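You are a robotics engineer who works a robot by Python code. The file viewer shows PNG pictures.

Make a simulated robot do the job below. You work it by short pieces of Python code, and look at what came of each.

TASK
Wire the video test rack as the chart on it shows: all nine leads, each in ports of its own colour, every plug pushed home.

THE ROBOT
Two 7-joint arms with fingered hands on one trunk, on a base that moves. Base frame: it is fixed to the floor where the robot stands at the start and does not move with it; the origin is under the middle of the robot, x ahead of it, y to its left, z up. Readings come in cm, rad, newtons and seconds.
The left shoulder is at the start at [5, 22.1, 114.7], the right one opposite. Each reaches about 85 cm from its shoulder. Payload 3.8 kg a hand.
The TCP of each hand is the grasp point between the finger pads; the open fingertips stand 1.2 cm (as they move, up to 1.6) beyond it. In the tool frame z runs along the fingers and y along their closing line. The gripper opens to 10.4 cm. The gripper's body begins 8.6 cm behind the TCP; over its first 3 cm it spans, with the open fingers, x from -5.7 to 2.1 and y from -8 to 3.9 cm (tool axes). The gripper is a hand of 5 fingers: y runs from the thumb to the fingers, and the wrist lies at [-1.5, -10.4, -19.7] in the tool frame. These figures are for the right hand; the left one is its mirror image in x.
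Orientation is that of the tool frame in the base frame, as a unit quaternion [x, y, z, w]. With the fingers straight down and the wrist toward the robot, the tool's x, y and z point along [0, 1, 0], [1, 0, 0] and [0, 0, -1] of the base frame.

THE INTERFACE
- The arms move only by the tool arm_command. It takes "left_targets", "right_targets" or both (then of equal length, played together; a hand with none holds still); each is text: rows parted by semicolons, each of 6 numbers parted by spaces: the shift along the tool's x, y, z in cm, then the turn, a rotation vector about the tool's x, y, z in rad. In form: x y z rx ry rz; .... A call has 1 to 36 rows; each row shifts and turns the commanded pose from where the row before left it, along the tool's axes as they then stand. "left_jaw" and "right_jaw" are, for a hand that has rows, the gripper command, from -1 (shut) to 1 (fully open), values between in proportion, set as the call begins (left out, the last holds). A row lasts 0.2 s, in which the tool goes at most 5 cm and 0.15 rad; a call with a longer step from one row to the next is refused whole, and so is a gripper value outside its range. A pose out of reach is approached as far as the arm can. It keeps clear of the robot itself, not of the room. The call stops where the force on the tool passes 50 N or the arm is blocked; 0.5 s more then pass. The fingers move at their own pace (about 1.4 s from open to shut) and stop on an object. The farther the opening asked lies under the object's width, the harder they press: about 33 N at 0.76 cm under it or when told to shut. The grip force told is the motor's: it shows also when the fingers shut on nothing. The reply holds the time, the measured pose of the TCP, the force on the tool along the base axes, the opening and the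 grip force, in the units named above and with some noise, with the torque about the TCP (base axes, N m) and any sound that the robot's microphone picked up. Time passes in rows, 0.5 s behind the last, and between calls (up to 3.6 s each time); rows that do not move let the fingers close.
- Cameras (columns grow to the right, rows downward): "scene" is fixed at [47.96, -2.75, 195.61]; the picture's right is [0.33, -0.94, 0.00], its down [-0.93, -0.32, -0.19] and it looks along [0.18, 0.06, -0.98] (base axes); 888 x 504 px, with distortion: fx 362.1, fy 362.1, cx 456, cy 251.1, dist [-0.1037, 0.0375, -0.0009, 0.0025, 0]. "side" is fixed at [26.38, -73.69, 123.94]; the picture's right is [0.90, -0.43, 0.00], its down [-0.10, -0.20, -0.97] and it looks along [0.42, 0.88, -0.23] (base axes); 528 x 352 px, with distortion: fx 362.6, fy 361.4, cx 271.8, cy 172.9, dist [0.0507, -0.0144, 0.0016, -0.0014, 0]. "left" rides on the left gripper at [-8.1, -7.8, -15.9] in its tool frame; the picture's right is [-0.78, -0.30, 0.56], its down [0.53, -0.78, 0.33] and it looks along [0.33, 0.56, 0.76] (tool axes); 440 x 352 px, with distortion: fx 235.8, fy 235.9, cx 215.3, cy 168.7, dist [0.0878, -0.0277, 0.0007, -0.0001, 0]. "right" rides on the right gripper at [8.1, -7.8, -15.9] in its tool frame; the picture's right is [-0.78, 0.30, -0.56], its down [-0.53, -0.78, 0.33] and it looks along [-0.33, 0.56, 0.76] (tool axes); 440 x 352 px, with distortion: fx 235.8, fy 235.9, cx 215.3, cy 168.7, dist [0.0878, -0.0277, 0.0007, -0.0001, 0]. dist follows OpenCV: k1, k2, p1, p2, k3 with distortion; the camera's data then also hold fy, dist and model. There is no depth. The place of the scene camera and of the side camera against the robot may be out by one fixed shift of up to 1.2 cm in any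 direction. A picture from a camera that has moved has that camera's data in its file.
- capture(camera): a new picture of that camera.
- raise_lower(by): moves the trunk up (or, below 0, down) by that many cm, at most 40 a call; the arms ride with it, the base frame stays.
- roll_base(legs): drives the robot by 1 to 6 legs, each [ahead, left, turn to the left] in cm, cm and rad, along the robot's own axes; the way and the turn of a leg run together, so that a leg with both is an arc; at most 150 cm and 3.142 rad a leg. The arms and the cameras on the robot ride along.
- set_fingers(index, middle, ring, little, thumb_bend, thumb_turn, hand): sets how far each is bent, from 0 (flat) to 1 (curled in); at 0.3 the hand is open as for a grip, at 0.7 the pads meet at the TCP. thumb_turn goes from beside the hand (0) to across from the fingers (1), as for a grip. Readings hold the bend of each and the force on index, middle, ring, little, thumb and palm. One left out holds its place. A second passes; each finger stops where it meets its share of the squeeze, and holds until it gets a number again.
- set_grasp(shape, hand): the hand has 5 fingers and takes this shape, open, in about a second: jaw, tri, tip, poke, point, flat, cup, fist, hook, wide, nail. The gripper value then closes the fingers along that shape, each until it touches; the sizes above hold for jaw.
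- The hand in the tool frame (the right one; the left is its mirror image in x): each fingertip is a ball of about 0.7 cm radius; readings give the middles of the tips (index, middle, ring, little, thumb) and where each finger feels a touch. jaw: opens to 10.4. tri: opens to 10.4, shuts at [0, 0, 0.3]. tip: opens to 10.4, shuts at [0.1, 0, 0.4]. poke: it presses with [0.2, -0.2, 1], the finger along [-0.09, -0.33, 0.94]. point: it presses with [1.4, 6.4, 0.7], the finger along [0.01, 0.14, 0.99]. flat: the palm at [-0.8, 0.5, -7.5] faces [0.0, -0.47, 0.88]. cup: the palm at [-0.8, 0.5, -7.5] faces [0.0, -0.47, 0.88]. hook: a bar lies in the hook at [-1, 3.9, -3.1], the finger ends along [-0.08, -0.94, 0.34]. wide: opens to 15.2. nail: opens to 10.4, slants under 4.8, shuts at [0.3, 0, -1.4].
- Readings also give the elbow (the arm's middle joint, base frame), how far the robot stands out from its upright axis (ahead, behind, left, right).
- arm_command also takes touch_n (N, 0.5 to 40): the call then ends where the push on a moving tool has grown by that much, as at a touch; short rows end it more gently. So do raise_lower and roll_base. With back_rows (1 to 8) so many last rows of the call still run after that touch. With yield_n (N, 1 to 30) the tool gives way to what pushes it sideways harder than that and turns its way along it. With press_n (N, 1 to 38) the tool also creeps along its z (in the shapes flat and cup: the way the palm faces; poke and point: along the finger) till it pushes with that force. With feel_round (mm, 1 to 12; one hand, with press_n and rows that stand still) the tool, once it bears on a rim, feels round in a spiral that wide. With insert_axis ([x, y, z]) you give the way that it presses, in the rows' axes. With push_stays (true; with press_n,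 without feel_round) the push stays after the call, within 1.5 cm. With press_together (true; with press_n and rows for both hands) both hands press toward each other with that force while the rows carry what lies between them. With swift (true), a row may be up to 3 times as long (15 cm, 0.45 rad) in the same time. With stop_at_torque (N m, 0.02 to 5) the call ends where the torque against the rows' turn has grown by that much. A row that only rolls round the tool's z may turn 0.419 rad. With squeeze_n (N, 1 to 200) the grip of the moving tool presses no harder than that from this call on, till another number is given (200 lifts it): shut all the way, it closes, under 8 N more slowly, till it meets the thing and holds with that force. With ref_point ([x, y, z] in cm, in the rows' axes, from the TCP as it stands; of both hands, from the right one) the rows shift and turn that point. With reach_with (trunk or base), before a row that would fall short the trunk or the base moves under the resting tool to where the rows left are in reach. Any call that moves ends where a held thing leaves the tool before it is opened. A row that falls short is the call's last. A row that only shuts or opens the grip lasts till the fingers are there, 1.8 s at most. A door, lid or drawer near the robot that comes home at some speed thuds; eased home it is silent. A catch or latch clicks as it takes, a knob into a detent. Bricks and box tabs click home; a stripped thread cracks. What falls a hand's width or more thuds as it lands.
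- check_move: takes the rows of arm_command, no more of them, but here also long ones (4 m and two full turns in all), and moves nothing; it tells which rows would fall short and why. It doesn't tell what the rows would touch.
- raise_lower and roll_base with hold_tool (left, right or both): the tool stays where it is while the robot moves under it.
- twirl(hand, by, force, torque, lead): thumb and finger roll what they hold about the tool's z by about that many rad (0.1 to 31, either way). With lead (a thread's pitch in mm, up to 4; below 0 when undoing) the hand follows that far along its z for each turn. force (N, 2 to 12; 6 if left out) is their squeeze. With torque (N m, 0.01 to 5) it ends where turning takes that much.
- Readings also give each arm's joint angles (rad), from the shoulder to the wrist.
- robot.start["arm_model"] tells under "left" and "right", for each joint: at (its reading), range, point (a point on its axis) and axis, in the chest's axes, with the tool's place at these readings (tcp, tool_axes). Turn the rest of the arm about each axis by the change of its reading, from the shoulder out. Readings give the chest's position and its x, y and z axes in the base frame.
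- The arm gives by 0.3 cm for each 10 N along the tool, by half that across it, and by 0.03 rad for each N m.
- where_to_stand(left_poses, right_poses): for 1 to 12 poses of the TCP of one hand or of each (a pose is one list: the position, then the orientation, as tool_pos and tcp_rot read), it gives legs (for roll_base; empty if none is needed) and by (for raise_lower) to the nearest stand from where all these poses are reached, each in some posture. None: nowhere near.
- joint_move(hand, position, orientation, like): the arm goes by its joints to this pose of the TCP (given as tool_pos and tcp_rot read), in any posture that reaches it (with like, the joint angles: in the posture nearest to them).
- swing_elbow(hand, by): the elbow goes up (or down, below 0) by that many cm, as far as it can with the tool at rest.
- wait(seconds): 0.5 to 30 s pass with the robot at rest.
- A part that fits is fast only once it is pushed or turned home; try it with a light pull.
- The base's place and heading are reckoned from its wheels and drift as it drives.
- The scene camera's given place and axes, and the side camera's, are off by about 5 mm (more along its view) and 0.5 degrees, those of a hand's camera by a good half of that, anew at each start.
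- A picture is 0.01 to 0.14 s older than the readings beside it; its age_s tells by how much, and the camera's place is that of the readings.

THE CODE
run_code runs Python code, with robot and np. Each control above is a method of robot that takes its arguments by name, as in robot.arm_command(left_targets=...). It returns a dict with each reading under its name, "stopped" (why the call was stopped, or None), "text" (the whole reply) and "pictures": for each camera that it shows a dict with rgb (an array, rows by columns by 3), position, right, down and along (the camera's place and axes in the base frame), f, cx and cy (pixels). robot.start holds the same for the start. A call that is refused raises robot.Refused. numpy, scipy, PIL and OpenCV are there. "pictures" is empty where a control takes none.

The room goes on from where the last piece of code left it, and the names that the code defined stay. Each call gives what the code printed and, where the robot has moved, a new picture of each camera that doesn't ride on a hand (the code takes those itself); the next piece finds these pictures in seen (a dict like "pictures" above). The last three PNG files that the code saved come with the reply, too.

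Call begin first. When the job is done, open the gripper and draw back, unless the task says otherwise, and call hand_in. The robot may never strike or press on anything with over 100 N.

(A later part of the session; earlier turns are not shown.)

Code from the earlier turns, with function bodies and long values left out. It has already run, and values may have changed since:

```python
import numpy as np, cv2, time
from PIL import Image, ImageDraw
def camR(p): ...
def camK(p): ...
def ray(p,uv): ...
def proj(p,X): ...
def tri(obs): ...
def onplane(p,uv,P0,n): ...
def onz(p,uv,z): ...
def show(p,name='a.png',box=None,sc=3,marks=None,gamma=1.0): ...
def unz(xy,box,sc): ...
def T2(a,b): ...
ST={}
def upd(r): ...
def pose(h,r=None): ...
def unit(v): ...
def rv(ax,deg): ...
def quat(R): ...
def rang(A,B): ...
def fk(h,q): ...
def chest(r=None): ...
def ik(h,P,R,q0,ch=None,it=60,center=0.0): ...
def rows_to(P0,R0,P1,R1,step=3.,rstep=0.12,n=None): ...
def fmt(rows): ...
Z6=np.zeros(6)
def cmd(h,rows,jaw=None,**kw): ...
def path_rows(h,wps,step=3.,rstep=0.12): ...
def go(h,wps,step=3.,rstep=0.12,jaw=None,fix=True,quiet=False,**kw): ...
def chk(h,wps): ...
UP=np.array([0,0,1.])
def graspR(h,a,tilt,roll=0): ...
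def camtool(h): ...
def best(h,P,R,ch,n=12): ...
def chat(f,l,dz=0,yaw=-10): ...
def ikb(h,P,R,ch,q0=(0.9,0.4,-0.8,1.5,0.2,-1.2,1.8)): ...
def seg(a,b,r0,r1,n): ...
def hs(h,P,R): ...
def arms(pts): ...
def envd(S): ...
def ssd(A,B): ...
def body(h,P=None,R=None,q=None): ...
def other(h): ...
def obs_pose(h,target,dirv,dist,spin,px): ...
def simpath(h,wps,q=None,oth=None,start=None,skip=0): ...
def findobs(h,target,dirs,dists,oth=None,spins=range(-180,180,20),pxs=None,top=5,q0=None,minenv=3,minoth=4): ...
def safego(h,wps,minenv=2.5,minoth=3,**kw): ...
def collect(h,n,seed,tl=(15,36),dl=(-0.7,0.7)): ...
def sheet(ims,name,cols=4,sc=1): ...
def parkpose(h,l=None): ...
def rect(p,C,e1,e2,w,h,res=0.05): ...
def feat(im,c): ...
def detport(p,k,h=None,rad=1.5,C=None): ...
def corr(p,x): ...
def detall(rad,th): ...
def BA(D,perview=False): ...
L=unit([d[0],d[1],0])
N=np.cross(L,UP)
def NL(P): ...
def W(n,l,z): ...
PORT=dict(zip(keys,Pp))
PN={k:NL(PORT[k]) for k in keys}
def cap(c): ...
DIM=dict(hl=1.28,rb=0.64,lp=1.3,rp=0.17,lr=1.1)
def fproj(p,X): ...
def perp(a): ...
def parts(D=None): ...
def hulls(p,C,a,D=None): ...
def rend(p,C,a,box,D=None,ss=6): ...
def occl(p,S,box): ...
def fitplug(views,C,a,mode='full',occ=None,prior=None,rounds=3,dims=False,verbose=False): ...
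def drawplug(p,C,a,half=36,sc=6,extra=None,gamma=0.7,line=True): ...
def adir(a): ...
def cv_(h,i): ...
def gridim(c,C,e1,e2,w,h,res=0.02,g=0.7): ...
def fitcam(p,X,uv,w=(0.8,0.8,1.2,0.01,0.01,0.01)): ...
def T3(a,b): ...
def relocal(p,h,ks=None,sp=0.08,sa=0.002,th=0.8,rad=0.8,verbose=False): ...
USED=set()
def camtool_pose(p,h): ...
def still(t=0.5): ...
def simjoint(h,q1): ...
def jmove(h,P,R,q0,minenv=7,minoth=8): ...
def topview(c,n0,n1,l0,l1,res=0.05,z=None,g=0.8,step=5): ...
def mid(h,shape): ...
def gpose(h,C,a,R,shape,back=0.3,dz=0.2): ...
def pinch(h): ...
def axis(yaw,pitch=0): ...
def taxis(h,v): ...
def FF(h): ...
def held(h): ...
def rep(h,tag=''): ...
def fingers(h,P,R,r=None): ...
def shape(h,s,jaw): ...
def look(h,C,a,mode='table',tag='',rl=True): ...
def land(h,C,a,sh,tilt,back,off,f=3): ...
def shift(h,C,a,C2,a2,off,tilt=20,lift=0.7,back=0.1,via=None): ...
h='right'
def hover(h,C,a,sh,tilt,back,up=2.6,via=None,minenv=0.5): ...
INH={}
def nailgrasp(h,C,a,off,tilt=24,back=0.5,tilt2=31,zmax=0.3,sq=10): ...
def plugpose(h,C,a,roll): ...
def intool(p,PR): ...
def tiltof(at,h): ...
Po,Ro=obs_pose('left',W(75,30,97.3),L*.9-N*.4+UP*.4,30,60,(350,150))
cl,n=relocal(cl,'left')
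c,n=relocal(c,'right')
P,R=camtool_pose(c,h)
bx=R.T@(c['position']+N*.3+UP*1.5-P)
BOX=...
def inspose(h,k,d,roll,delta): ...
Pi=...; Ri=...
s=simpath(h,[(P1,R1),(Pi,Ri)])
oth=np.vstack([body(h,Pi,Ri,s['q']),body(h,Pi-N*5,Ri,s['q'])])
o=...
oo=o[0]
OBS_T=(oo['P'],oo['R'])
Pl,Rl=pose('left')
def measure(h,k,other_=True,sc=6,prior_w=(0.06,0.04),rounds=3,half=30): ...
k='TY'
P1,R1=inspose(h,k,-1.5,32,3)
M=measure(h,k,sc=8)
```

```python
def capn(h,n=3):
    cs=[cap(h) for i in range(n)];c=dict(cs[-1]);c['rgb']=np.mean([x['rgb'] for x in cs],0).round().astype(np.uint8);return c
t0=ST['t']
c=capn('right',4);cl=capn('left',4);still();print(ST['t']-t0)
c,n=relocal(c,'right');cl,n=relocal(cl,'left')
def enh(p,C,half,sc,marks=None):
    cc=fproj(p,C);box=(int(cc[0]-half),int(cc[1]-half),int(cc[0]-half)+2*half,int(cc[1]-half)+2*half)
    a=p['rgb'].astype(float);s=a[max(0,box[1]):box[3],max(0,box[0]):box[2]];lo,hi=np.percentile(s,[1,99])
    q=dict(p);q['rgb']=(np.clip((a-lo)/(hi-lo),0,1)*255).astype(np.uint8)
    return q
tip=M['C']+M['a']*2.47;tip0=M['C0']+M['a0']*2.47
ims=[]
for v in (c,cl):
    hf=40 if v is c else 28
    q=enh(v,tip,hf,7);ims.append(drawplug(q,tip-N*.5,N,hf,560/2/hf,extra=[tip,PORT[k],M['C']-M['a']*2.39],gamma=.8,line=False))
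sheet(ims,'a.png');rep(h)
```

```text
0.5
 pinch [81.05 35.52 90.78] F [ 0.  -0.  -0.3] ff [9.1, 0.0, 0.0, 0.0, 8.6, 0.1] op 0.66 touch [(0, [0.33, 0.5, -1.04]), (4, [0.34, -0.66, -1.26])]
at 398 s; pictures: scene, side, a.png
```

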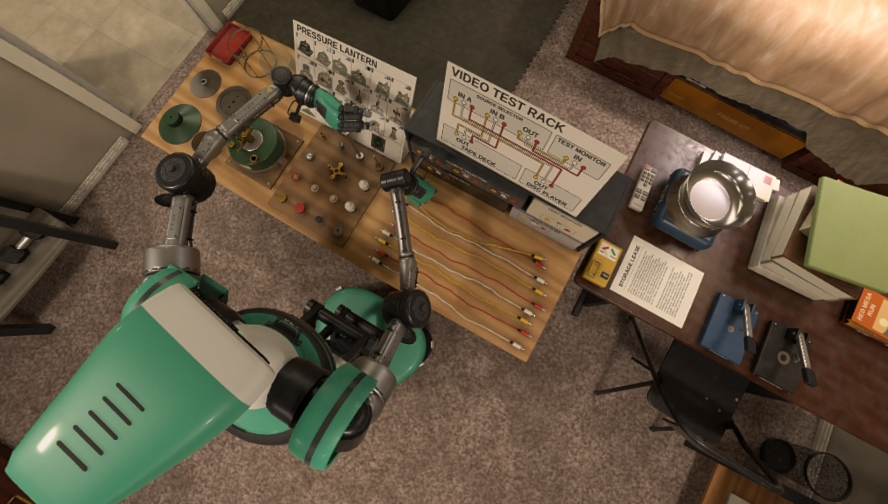

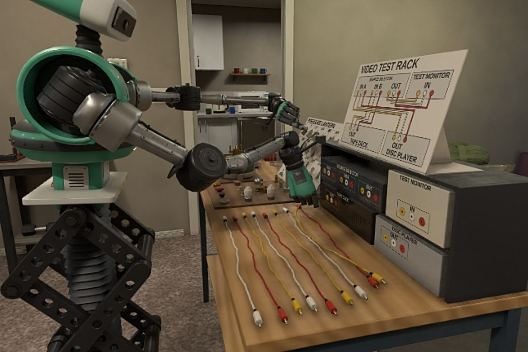

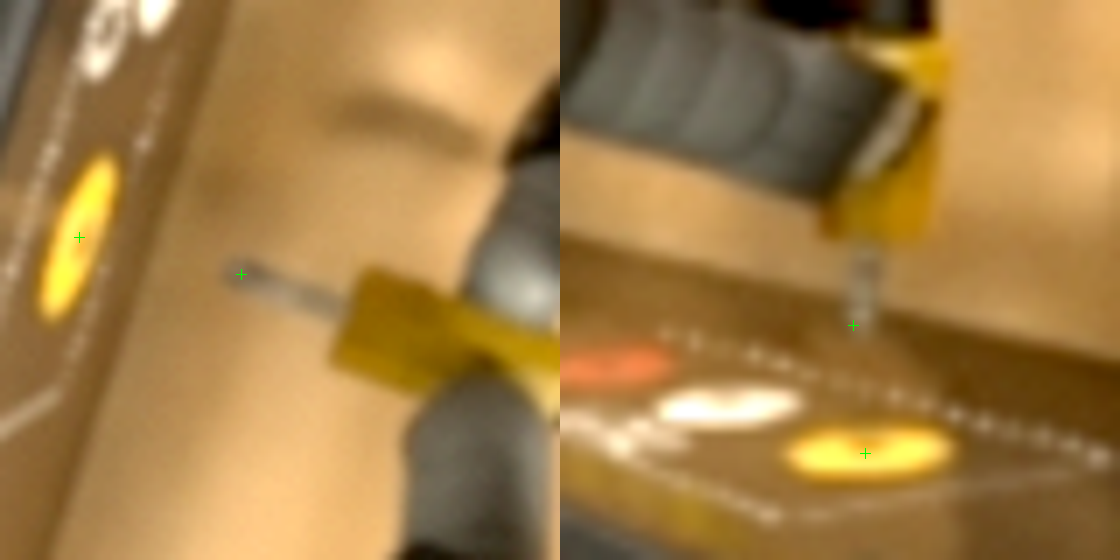

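```python
def clickuv(v,Cc,half,size,xy):
    cc=fproj(v,Cc);return np.array([int(cc[0]-half),int(cc[1]-half)])+np.array(xy)/(size/2/half)-.5
X,e=tri([(c,clickuv(c,tip-N*.5,40,560,(226,268))),(cl,clickuv(cl,tip-N*.5,28,560,(300,334)))]);print('clicked tip',NL(X)-PN[k],e)
lib10 = r'''
def capn(h,n=3):
    cs=[cap(h) for i in range(n)];c=dict(cs[-1]);c['rgb']=np.mean([x['rgb'] for x in cs],0).round().astype(np.uint8);return c
def enh(p,C,half):
    cc=fproj(p,C);box=(int(cc[0]-half),int(cc[1]-half),int(cc[0]-half)+2*half,int(cc[1]-half)+2*half)
    a=p['rgb'].astype(float);s=a[max(0,box[1]):max(2,box[3]),max(0,box[0]):max(2,box[2])]
    if s.size==0: return p
    lo,hi=np.percentile(s,[1,99])
    q=dict(p);q['rgb']=(np.clip((a-lo)/(hi-lo),0,1)*255).astype(np.uint8)
    return q
def tipview(v,C,a,marks,size=420,cm=3.2):
    Cc=C+a*1.6;hf=int(round(cm*v['f']/((Cc-v['position'])@v['along'])));hf=max(12,min(hf,60))
    q=enh(v,Cc,hf);cc=fproj(v,Cc);box=(int(cc[0]-hf),int(cc[1]-hf),int(cc[0]-hf)+2*hf,int(cc[1]-hf)+2*hf);sc=size/2/hf
    im=show(q,None,box,sc,marks=fproj(v,np.array(marks)) if len(marks) else None,gamma=.8).resize((size,size));d=ImageDraw.Draw(im)
    for hh in hulls(v,C,a)[:3]:
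        for x,y in (hh-box[:2]+.5)*sc: d.ellipse([x-.7,y-.7,x+.7,y+.7],fill=(0,255,255))
    return im
def measure(h,k,other_=True,prior_w=(0.06,0.04),rounds=3,wait=True):
    if wait: still()
    c=capn(h);c,n=relocal(c,h);P,R=camtool_pose(c,h);F=fingers(h,P,R);V=[c];n2=0
    if other_:
        c2=capn(other(h));c2,n2=relocal(c2,other(h));V.append(c2)
    C=P+R@INH[h][0];a=R@INH[h][1]
    def prior(cc,aa): return np.r_[(cc-C)/prior_w[0]*0.3,(aa-a)/prior_w[1]*0.3]
    C1,a1,e=fitplug(V,C,a,occ=[F]*len(V),prior=prior,rounds=rounds)
    pk=PN[k] if k else 0
    t0=NL(C+a*TIP)-pk;t1=NL(C1+a1*TIP)-pk
    print('ports',n,n2,'cam-read',NL(P)-NL(pose(h)[0]),'tip pred',t0,adir(a).round(1),'fit',t1,adir(a1).round(1),'e %.2f'%e,'in hand',R.T@(C1-P),tiltof(R.T@a1,h).round(1))
    ims=[tipview(v,C1,a1,[PORT[k]] if k else []) for v in V]
    return dict(P=P,R=R,C=C1,a=a1,C0=C,a0=a,V=V,ims=ims,t=t1,t0=t0)
TIP=2.5
def adopt(h,M,w=1.):
    C=M['C0']+(M['C']-M['C0'])*w;a=unit(M['a0']+(M['a']-M['a0'])*w)
    INH[h]=(M['R'].T@(C-M['P']),M['R'].T@a);return C,a
def nudge(h,d,step=.3,**kw):
    R=pose(h)[1];d=np.array(d,float);dw=N*d[0]+L*d[1]+UP*d[2]
    return cmd(h,rows_to(np.zeros(3),R,dw,R,step)+[Z6]*kw.pop('rest',0),**kw)
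'''
open('/workdir/lib10.py','w').write(lib10); exec(lib10)
DIM['lp']=1.3;DIM['rp']=0.17
M=measure(h,k,wait=False);ims=M['ims']
C,a=adopt(h,M,0.5);t=NL(C+a*TIP)-PN[k];print(t)
nudge(h,[-0.35-t[0],-t[1],-t[2]],touch_n=2.5);rep(h)
M=measure(h,k);sheet(ims+M['ims'],'a.png',2)
```

```text
clicked tip [-1.61 -0.15 -0.05] [0.03, 0.03]
ports 3 5 cam-read [-0.12  0.02 -0.02] tip pred [-1.65 -0.1  -0.06] [-1.8  2.4] fit [-1.74 -0.14  0.02] [-3.8  6.9] e 0.09 in hand [ 0.74 -0.34 -0.98] [18.1 -3. ]
[-1.7  -0.12 -0.02]
 pinch [82.53 35.66 90.82] F [-0.3  0.1  0. ] ff [9.1, 0.0, 0.1, 0.1, 8.5, 0.0] op 0.66 touch [(0, [0.32, 0.51, -1.13]), (4, [0.36, -0.73, -1.2])]  
ports 0 5 cam-read [-0.11  0.04  0.16] tip pred [-0.22  0.03  0.2 ] [-2.9  4.7] fit [-0.35  0.04  0.05] [-3.8  5.7] e 0.10 in hand [ 0.6  -0.28 -0.9 ] [19.1 -2.4]
at 400 s; pictures: scene, side, a.png
```

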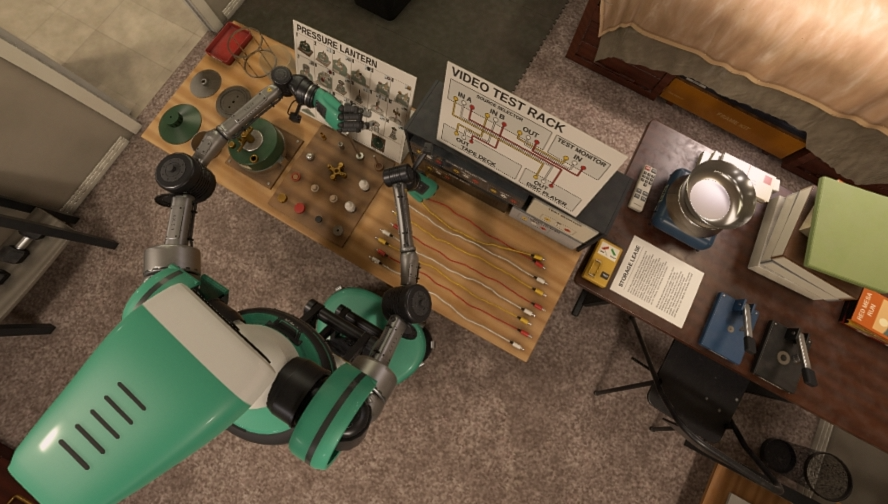

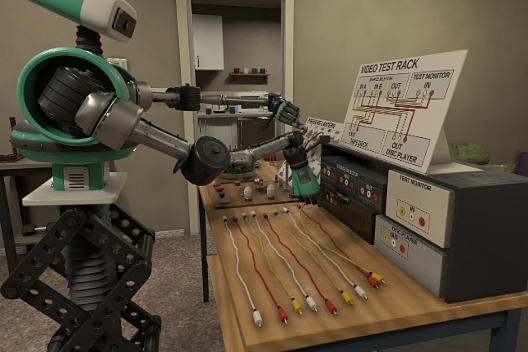

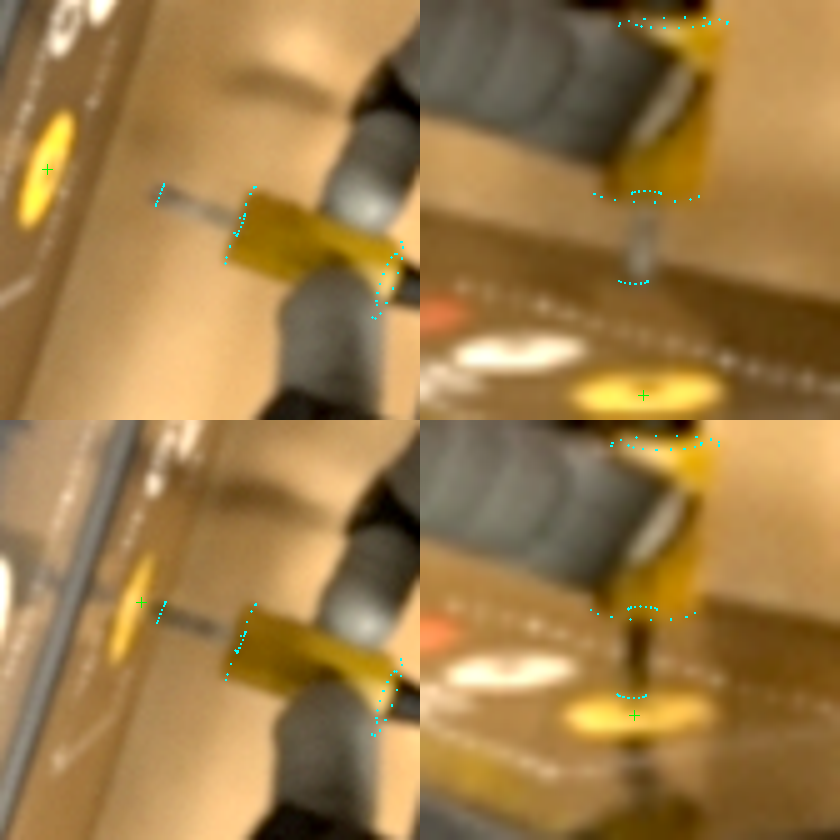

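```python
r=nudge(h,[0.9,-0.03,-0.02],step=0.1,touch_n=3);rep(h);print(r['text'][-300:] if 'sound' in r['text'] else '')
still();rep(h)
M=measure(h,k,wait=False,prior_w=(0.15,0.1));sheet(M['ims'],'a.png',2)
```

```text
pinch [83.13 35.49 90.82] F [-1.2  0.6  0.9] ff [9.1, 0.0, 0.0, 0.1, 9.6, 0.1] op 0.68 touch [(0, [0.26, 0.54, -1.12]), (4, [0.39, -0.73, -1.04])] stopped in row 9 (right hand): the force on the tool changed 

 pinch [83.12 35.48 90.86] F [-0.6  0.1  0.2] ff [9.1, 0.1, 0.1, 0.1, 8.9, 0.0] op 0.68 touch [(0, [0.3, 0.53, -1.17]), (4, [0.45, -0.62, -1.11])]  
ports 0 4 cam-read [-0.18  0.17  0.17] tip pred [ 0.3  -0.01  0.25] [-2.9  4.7] fit [0.12 0.01 0.55] [-3.3 11.6] e 0.12 in hand [ 0.66 -0.36 -1.07] [14.4 -6. ]
at 403 s; pictures: scene, side, a.png
```

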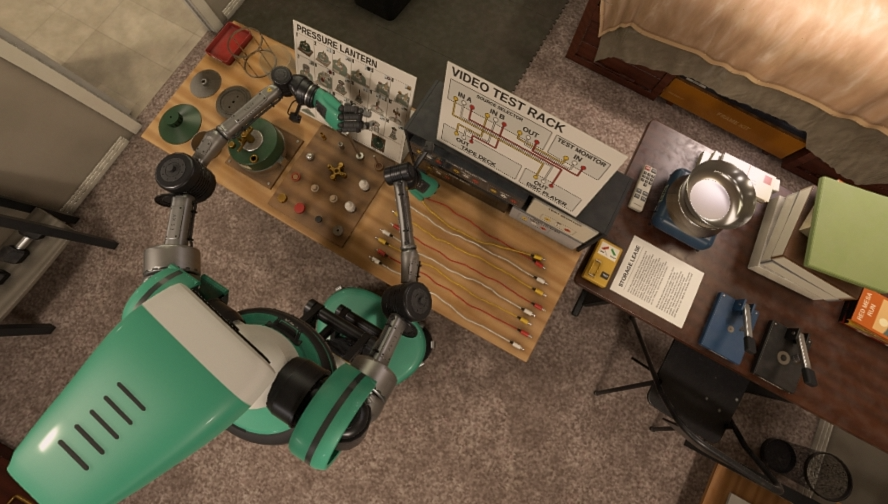

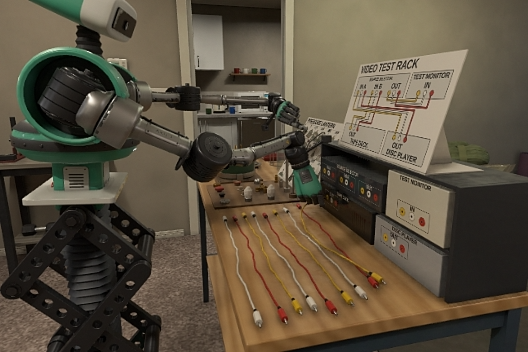

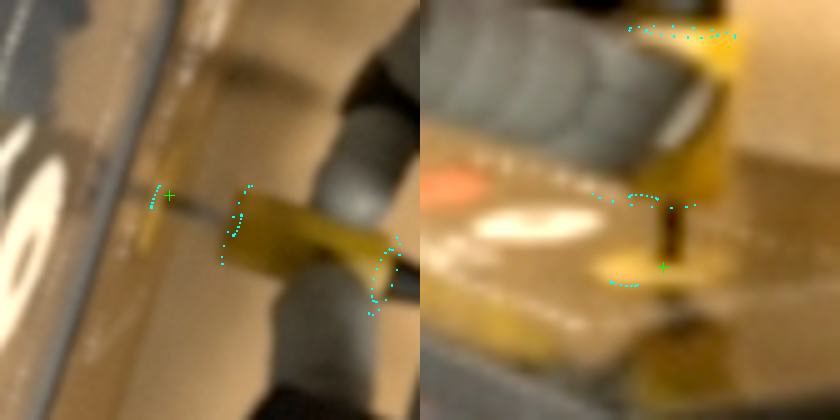

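```python
r=nudge(h,[0,0.1,0.12],step=0.1,rest=2);rep(h)
for f in (5,9):
    r=cmd(h,[Z6]*7,press_n=f,insert_axis=taxis(h,N));rep(h,'press%d'%f)
    print({kk:v for kk,v in r.items() if not kk.startswith(('left','right','chest','text','pict','trunk','robot','stands'))})
def views(h,k,size=420,cm=3.6,oth=True):
    ims=[]
    for hh in ([h,other(h)] if oth else [h]):
        v=capn(hh);v,n=relocal(v,hh);Cc=PORT[k]-N*1.5
        hf=int(round(cm*v['f']/((Cc-v['position'])@v['along'])));hf=max(12,min(hf,70))
        q=enh(v,Cc,hf);cc=fproj(v,Cc);box=(int(cc[0]-hf),int(cc[1]-hf),int(cc[0]-hf)+2*hf,int(cc[1]-hf)+2*hf)
        ims.append(show(q,None,box,size/2/hf,marks=fproj(v,np.array([PORT[k],PORT[k]-N*2.42,PORT[k]-N*3.6])),gamma=.8).resize((size,size)))
    return ims
sheet(views(h,k),'a.png')
```

```text
pinch [82.88 35.7  90.95] F [-1.  -0.1 -1. ] ff [9.3, 0.0, 0.0, 0.0, 8.0, 0.0] op 0.67 touch [(0, [0.36, 0.54, -1.14]), (4, [0.44, -0.7, -1.22])]  
press5 pinch [83.18 35.66 90.96] F [-3.1 -0.4 -0.8] ff [9.5, 0.1, 0.0, 0.0, 8.5, 0.1] op 0.67 touch [(0, [0.26, 0.44, -1.11]), (4, [0.27, -0.68, -1.26])]  
{'stopped': None, 't': 405.8}
press9 pinch [83.3  35.77 91.01] F [-5.5 -0.9 -0.7] ff [10.4, 0.0, 0.0, 0.0, 9.0, 0.1] op 0.66 touch [(0, [0.36, 0.46, -1.11]), (4, [0.31, -0.69, -1.22])]  
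{'stopped': None, 't': 407.4}
at 407 s; pictures: scene, side, a.png
```

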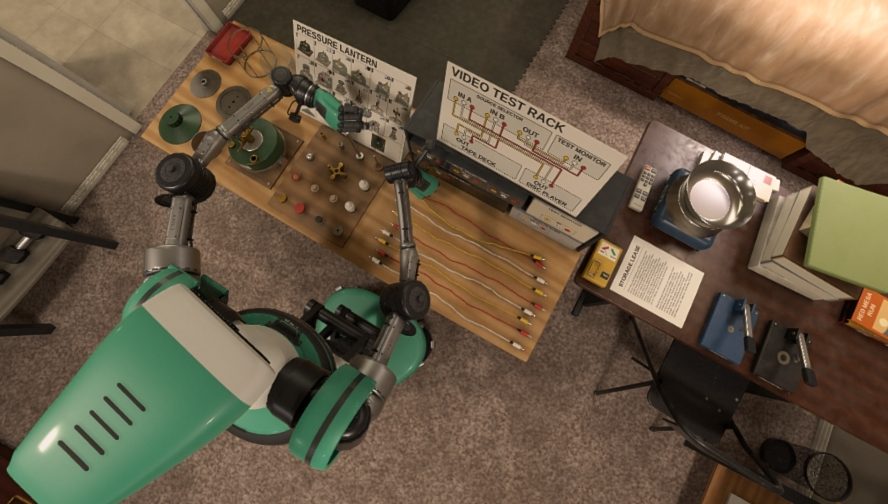

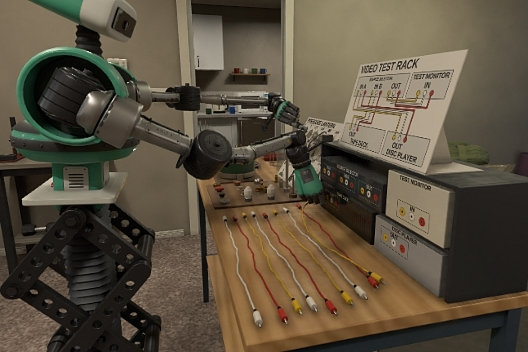

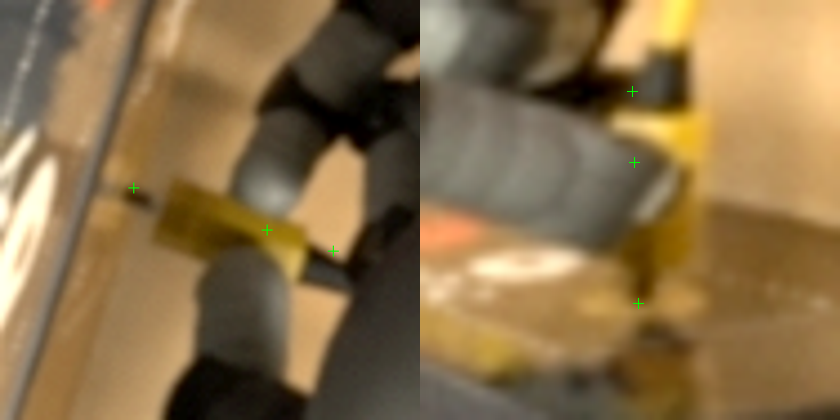

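```python
R=pose(h)[1]
def shiftpress(h,d,f,n=4,rest=4):
    R=pose(h)[1];dw=L*d[0]+UP*d[1]
    return cmd(h,rows_to(np.zeros(3),R,dw,R,n=n)+[Z6]*rest,press_n=f,insert_axis=taxis(h,N))
r=shiftpress(h,[-0.17,0.28],4);rep(h,'straighten')
ims=views(h,k)
r=cmd(h,[Z6]*10,press_n=9,insert_axis=taxis(h,N));rep(h,'press');print(r['right_ft_force'])
print({kk:v for kk,v in r.items() if not kk.startswith(('left','right','chest','text','pict','trunk','robot','stands'))})
sheet(ims+views(h,k),'a.png',2)
```

```text
straighten pinch [83.36 35.5  91.1 ] F [-3.5 -0.2 -1. ] ff [10.1, 0.0, 0.0, 0.0, 9.6, 0.0] op 0.67 touch [(0, [0.25, 0.44, -0.97]), (4, [0.29, -0.72, -1.03])]  
press pinch [83.81 35.44 91.28] F [-6.6 -0.5 -0.9] ff [10.8, 0.0, 0.0, 0.1, 9.2, 0.0] op 0.69 touch [(0, [0.43, 0.43, -0.96]), (4, [0.22, -0.7, -1.15])]  
[-5.7, -0.3, -0.1]
{'stopped': None, 't': 411.5}
at 412 s; pictures: scene, side, a.png
```

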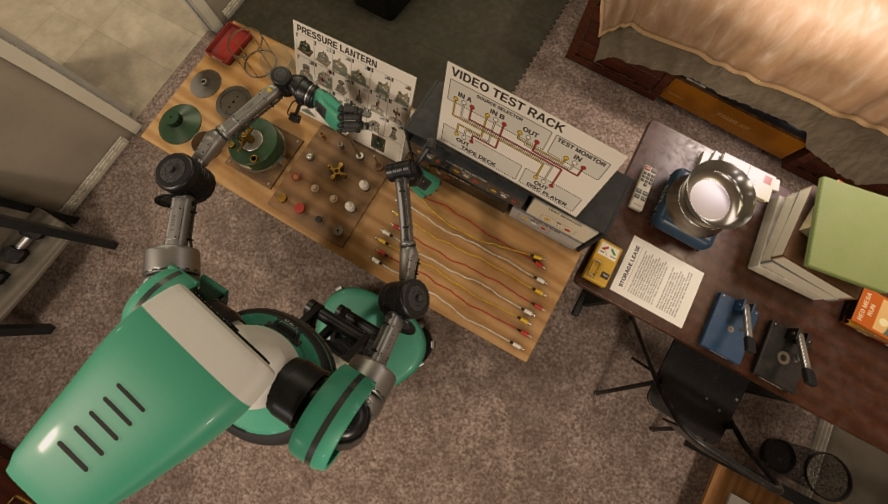

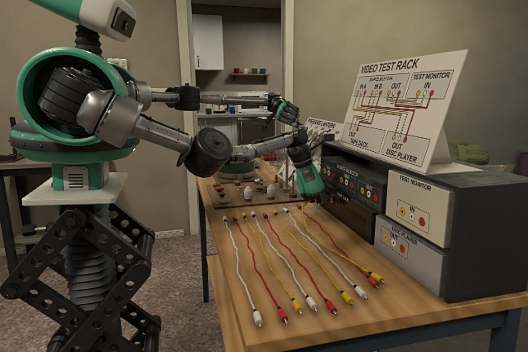

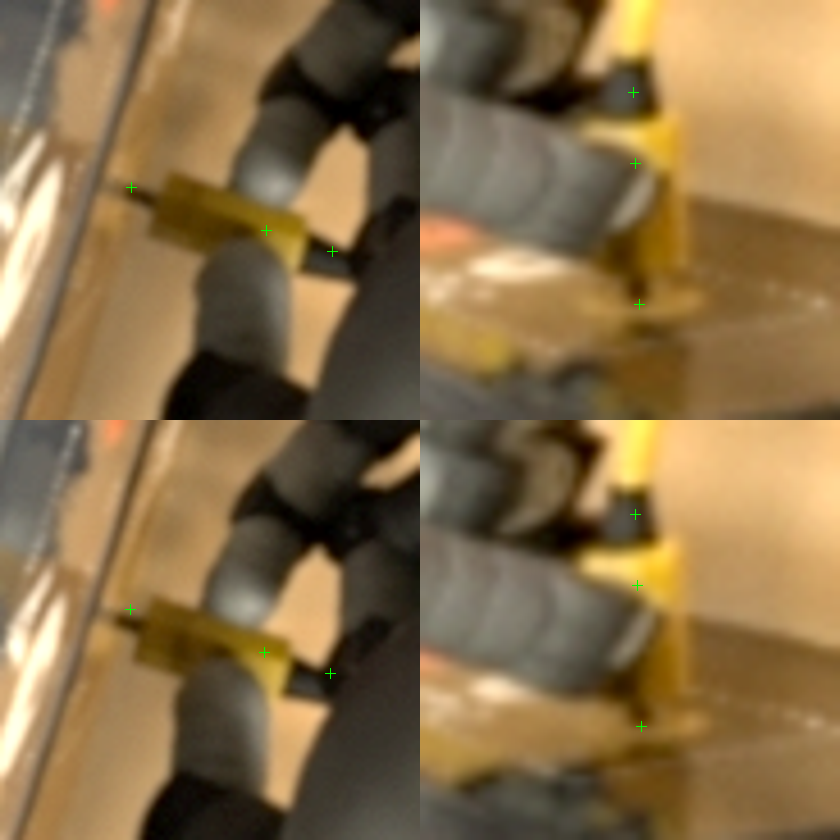

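```python
r=shiftpress(h,[0.03,-0.06],13,n=2,rest=9);rep(h,'press');print(r['right_ft_force'])
print({kk:v for kk,v in r.items() if not kk.startswith(('left','right','chest','text','pict','trunk','robot','stands'))})
print(r['text'][-400:])
sheet(views(h,k),'a.png',2)
```

```text
press pinch [84.43 35.49 91.15] F [-8.7 -0.6 -0.6] ff [11.2, 0.0, 0.1, 0.0, 9.4, 0.0] op 0.73 touch [(0, [0.36, 0.51, -1.01]), (4, [0.17, -0.66, -1.2])]  
[-7.8, -0.5, 0.4]
{'stopped': None, 't': 414.2}
0.082, -0.855, 0.733, 0.386, -1.426, 2.48]
right_elbow: [50.04, 11.3, 111.03]
right joints allow a turn about the tool's z of: [0.175, -3.316]
trunk travel left (down, up): [-30.5, 15.1]
robot x, y, heading: [24.22, 33.37, -0.176]
stands out: [67.3, 36.5, 44.5, 33.2]
chest position: [22.89, 33.77, 123.31]
chest axes: [[0.9828, -0.1743, -0.0607], [0.1746, 0.9846, 0.0002], [0.0597, -0.0108, 0.9982]]
at 414 s; pictures: scene, side, a.png
```

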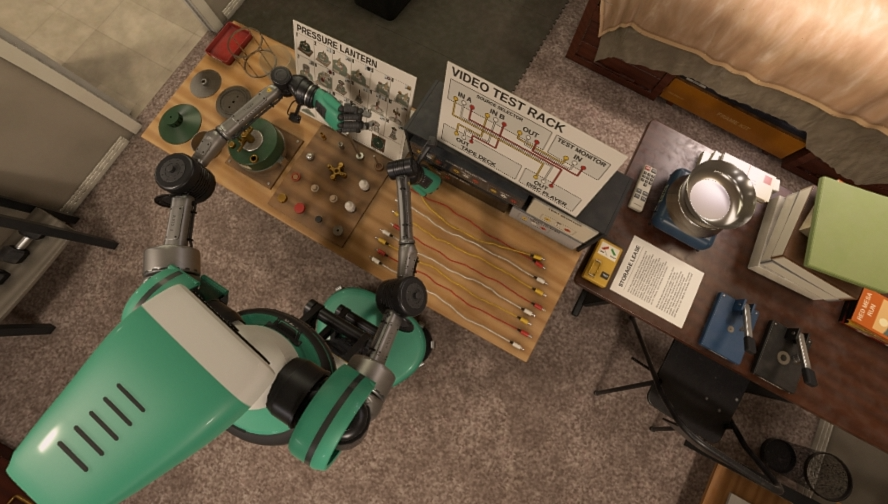

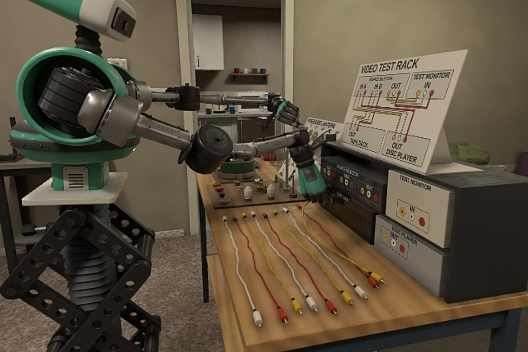

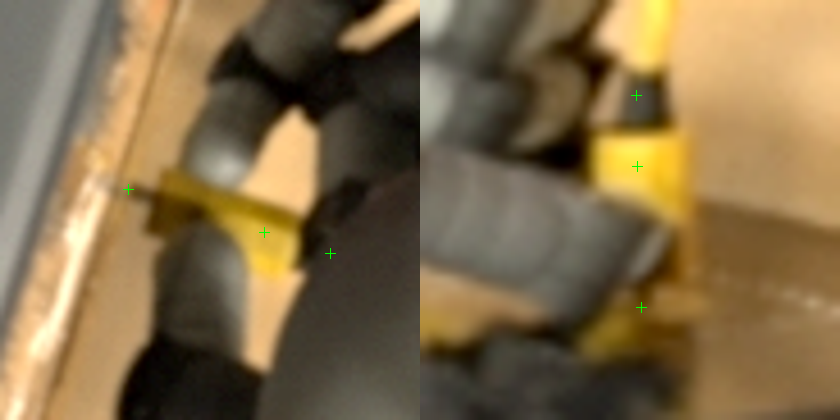

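```python
nudge(h,[-0.15,0,0],rest=1)
cmd(h,[Z6]*2,jaw=-0.66,squeeze_n=200);rep(h,'open')
ims=views(h,k)
P,R=pose(h);pc=NL(P+R@pinch(h));print(pc-PN[k])
r=nudge(h,[85.64-0.6-2.42-0.7-pc[0],0,0],step=0.3,touch_n=3);rep(h,'back');still()
sheet(ims+views(h,k),'a.png',2);print(ST['right_fingertips'])
```

```text
open pinch [84.44 35.3  91.21] F [-1.5 -0.3  0.2] ff [0.1, 0.0, 0.1, 0.0, 0.1, 0.0] op 1.77 touch []  
[-1.22 -0.45  0.29]
back pinch [82.01 35.36 91.05] F [ 0.5  0.1 -1.3] ff [0.0, 0.0, 0.1, 0.0, 0.0, 0.0] op 1.77 touch []  
[[0.3, 1.59, -1.47], [-0.89, -0.39, -4.71], [-2.45, -0.68, -5.61], [-3.56, -0.84, -6.24], [0.29, -1.7, -1.58]]
at 419 s; pictures: scene, side, a.png
```

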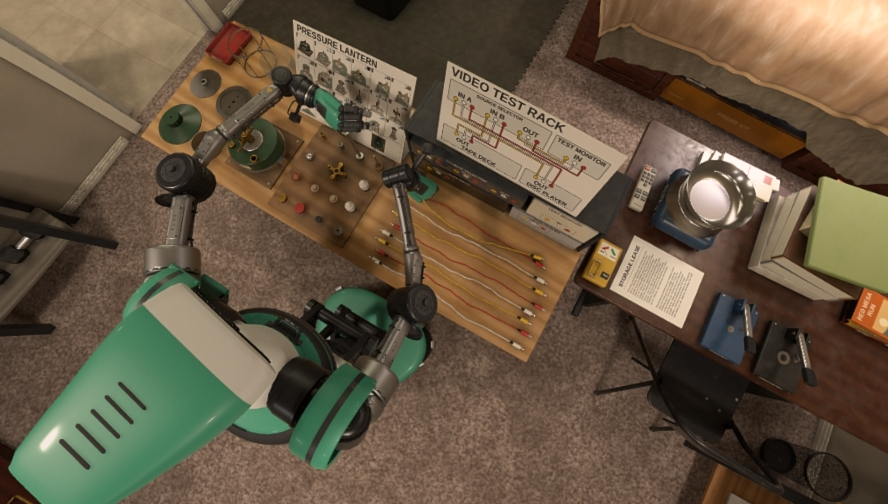

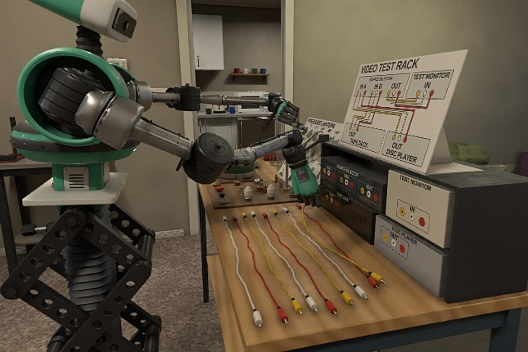

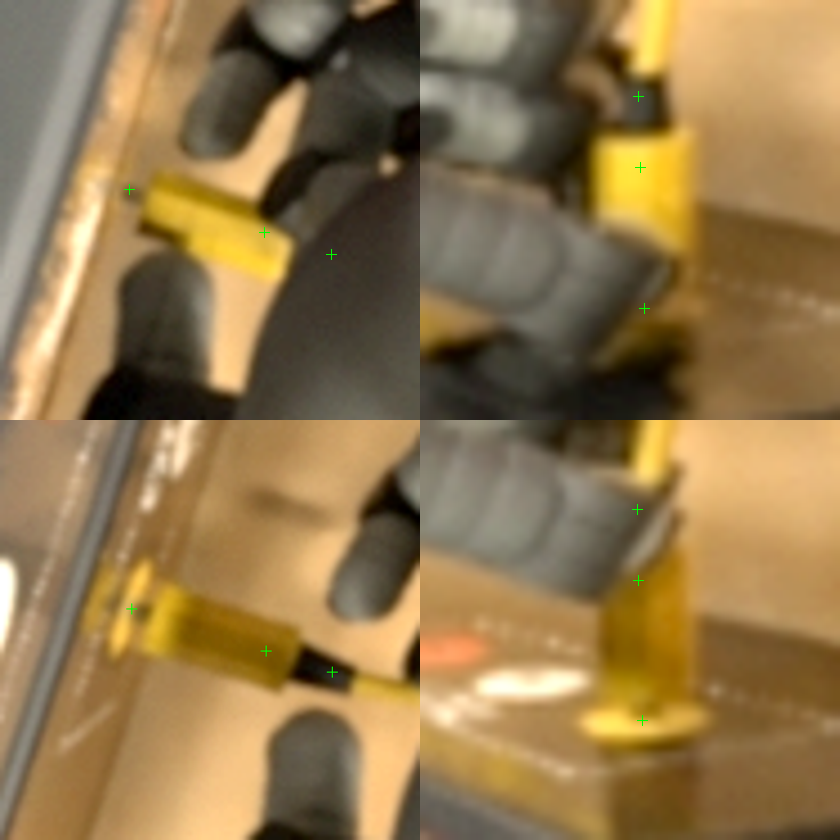

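```python
def fit_in_port(h,k,V,F,gap0=0.4):
    C=PORT[k]-N*(1.21+gap0)
    def prior(cc,aa):
        d=NL(cc+aa*1.7)-PN[k];return np.r_[d[1:]/0.03,(aa-N)/0.04]
    C1,a1,e=fitplug(V,C,N,occ=[F]*len(V),prior=prior,rounds=3)
    gap=PN[k][0]-NL(C1)[0]-1.21;print('gap %.2f'%gap,adir(a1).round(1),'e %.2f'%e);return C1,a1,gap
c=capn(h);c,n=relocal(c,h,verbose=True);cl=capn('left');cl,n=relocal(cl,'left');P,R=camtool_pose(c,h)
C1,a1,gap=fit_in_port(h,k,[c,cl],fingers(h,P,R))
ft=np.array(ST[h+'_fingertips'])[[0,4]]@R.T+P
tgt=C1-a1*1.85;print(NL(ft.mean(0)),NL(tgt))
sheet([tipview(v,C1-a1*2.5,a1,list(ft)+[tgt],cm=3.6) for v in (c,cl)],'a.png')
d=NL(tgt)-NL(ft.mean(0));print(d)
```

```text
reloc right ['AW', 'AR'] [ 0.04 -0.08  0.3 ] [-0.04 -0.03  0.05] rms 0.04
gap 0.47 [-1.6  2.9] e 0.11
[81.88 35.46 91.06] [82.12 35.82 90.78]
[ 0.24  0.36 -0.29]
at 419 s; pictures: a.png
```

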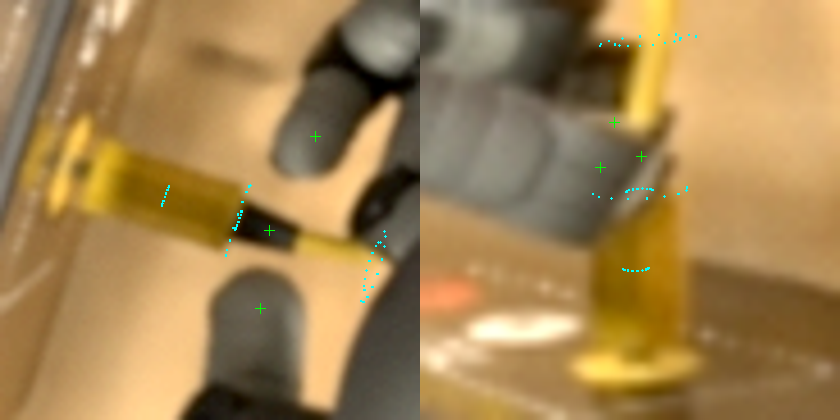

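```python
nudge(h,d,step=0.2,rest=1);rep(h,'centred')
cmd(h,[Z6]*5,jaw=-1,squeeze_n=10);rep(h,'shut');print(ST['right_fingertips'])
ims=views(h,k)
for f in (10,18):
    r=cmd(h,[Z6]*6,press_n=f,insert_axis=taxis(h,N));rep(h,'press%d'%f);print(r['right_ft_force'],ST['right_fingertips'])
    print({kk:v for kk,v in r.items() if not kk.startswith(('left','right','chest','text','pict','trunk','robot','stands'))})
sheet(ims+views(h,k),'a.png',2)
```

```text
centred pinch [82.2  35.84 90.96] F [-0.6  0.2  0. ] ff [0.0, 0.0, 0.0, 0.0, 0.0, 0.1] op 1.77 touch []  
shut pinch [82.28 35.82 90.9 ] F [-1.4 -0.7 -0.1] ff [11.7, 0.0, 0.0, 0.0, 7.3, 0.1] op 0.3 touch [(0, [0.84, 0.35, -1.0]), (4, [0.71, -0.5, -1.25])]  
[[0.66, 0.74, -1.34], [-0.9, -0.39, -5.62], [-2.41, -0.65, -6.33], [-3.64, -0.71, -6.8], [0.3, -1.17, -1.66]]
press10 pinch [82.45 35.75 90.88] F [-7.5 -1.1  0.1] ff [15.5, 0.1, 0.0, 0.0, 7.6, 0.0] op 0.31 touch [(0, [0.87, 0.29, -1.04]), (4, [0.66, -0.47, -1.31])]  
[-8.5, 0.4, 0.0] [[0.66, 0.74, -1.34], [-0.88, -0.23, -5.92], [-2.43, -0.5, -6.56], [-3.65, -0.58, -7.05], [0.28, -1.05, -1.57]]
{'stopped': None, 't': 424.0}
press18 pinch [82.95 35.83 90.77] F [-11.3  -1.4   0. ] ff [19.8, 0.0, 0.0, 0.0, 7.7, 0.0] op 0.31 touch [(0, [0.86, 0.39, -1.17]), (4, [0.52, -0.52, -1.39])]  
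[-15.1, -0.3, -0.9] [[0.61, 0.61, -1.39], [-0.88, -0.23, -5.92], [-2.43, -0.5, -6.56], [-3.65, -0.58, -7.05], [0.28, -1.05, -1.57]]
{'stopped': None, 't': 425.5, 'heard': 'snap'}
at 426 s; pictures: scene, side, a.png
```

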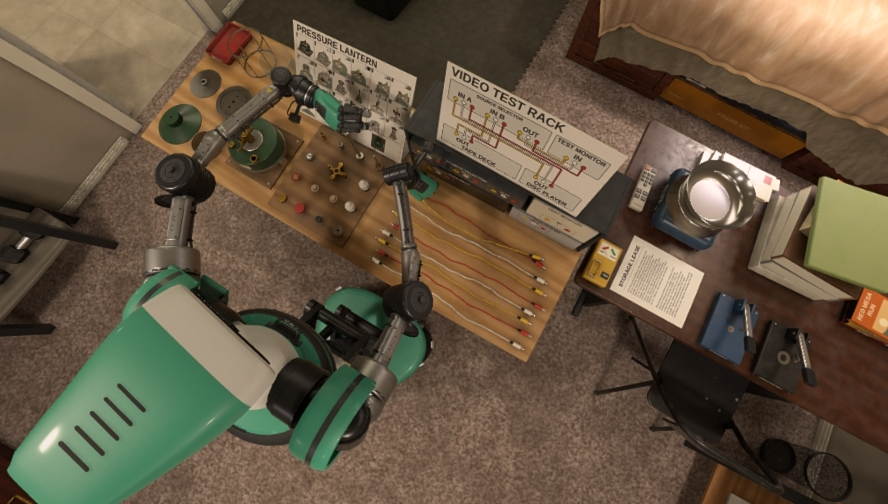

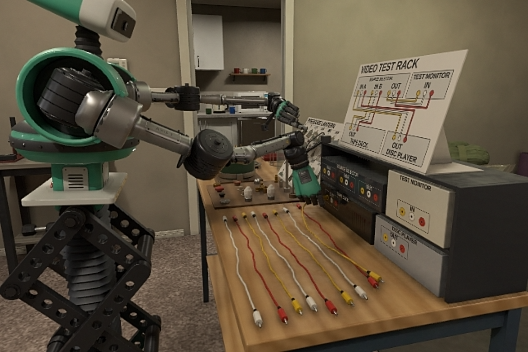

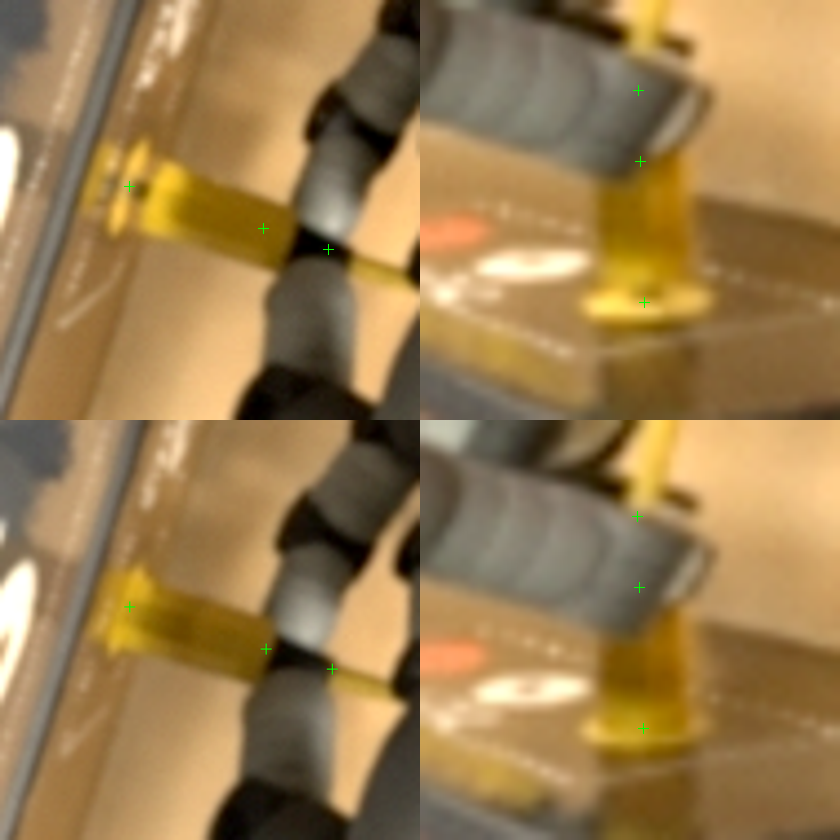

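```python
def retreat(h,k):
    cmd(h,[Z6]*2,jaw=-0.6,squeeze_n=200)
    P,R=pose(h);u=-R[:,2]-N*(-R[:,2]@N);u=unit(u)
    go(h,[(P-N*1.2+u*1.5,R),(P-N*3+u*3,R)],step=0.8,fix=False,quiet=True,touch_n=5);rep(h,'retreated')
nudge(h,[-0.2,0,0],rest=1)
retreat(h,k);still()
c=capn(h);c,n=relocal(c,h);cl=capn('left');USED.add(k);cl,n=relocal(cl,'left');P,R=camtool_pose(c,h)
C1,a1,gap=fit_in_port(h,k,[c,cl],fingers(h,P,R),0.1)
sheet([tipview(v,C1,a1,[PORT[k]],cm=3.6) for v in (c,cl)],'a.png')
safego(h,[(W(72,27,101),graspR(h,axis(50),25,10))]);still()
c=cap(h);c,n=relocal(c,h);show(c,'b.png',sc=2,gamma=.8)
cl=cap('left');show(cl,'c.png',box=(220,0,440,300),sc=3,gamma=.8)
```

```text
right at [85.26 20.95 92.11] err [0.52 0.11 0.2 ] ang 0.011 F [0.7, -0.1, 0.0] q [ 1.03  0.11 -0.92  1.17  0.46 -1.62  2.6 ]
retreated pinch [80.14 34.35 93.35] F [0.7 0.  0. ] ff [0.0, 0.0, 0.0, 0.0, 0.0, 0.0] op 2.12 touch []  
gap -0.02 [-1.5  2.5] e 0.17
right at [ 75.56  14.53 101.08] err [0.03 0.09 0.08] ang 0.003 F [0.5, -0.6, -0.2] q [ 1.04  0.68 -0.99  1.92  0.65 -1.58  1.83]
at 434 s; pictures: scene, side, a.png, b.png, c.png
```

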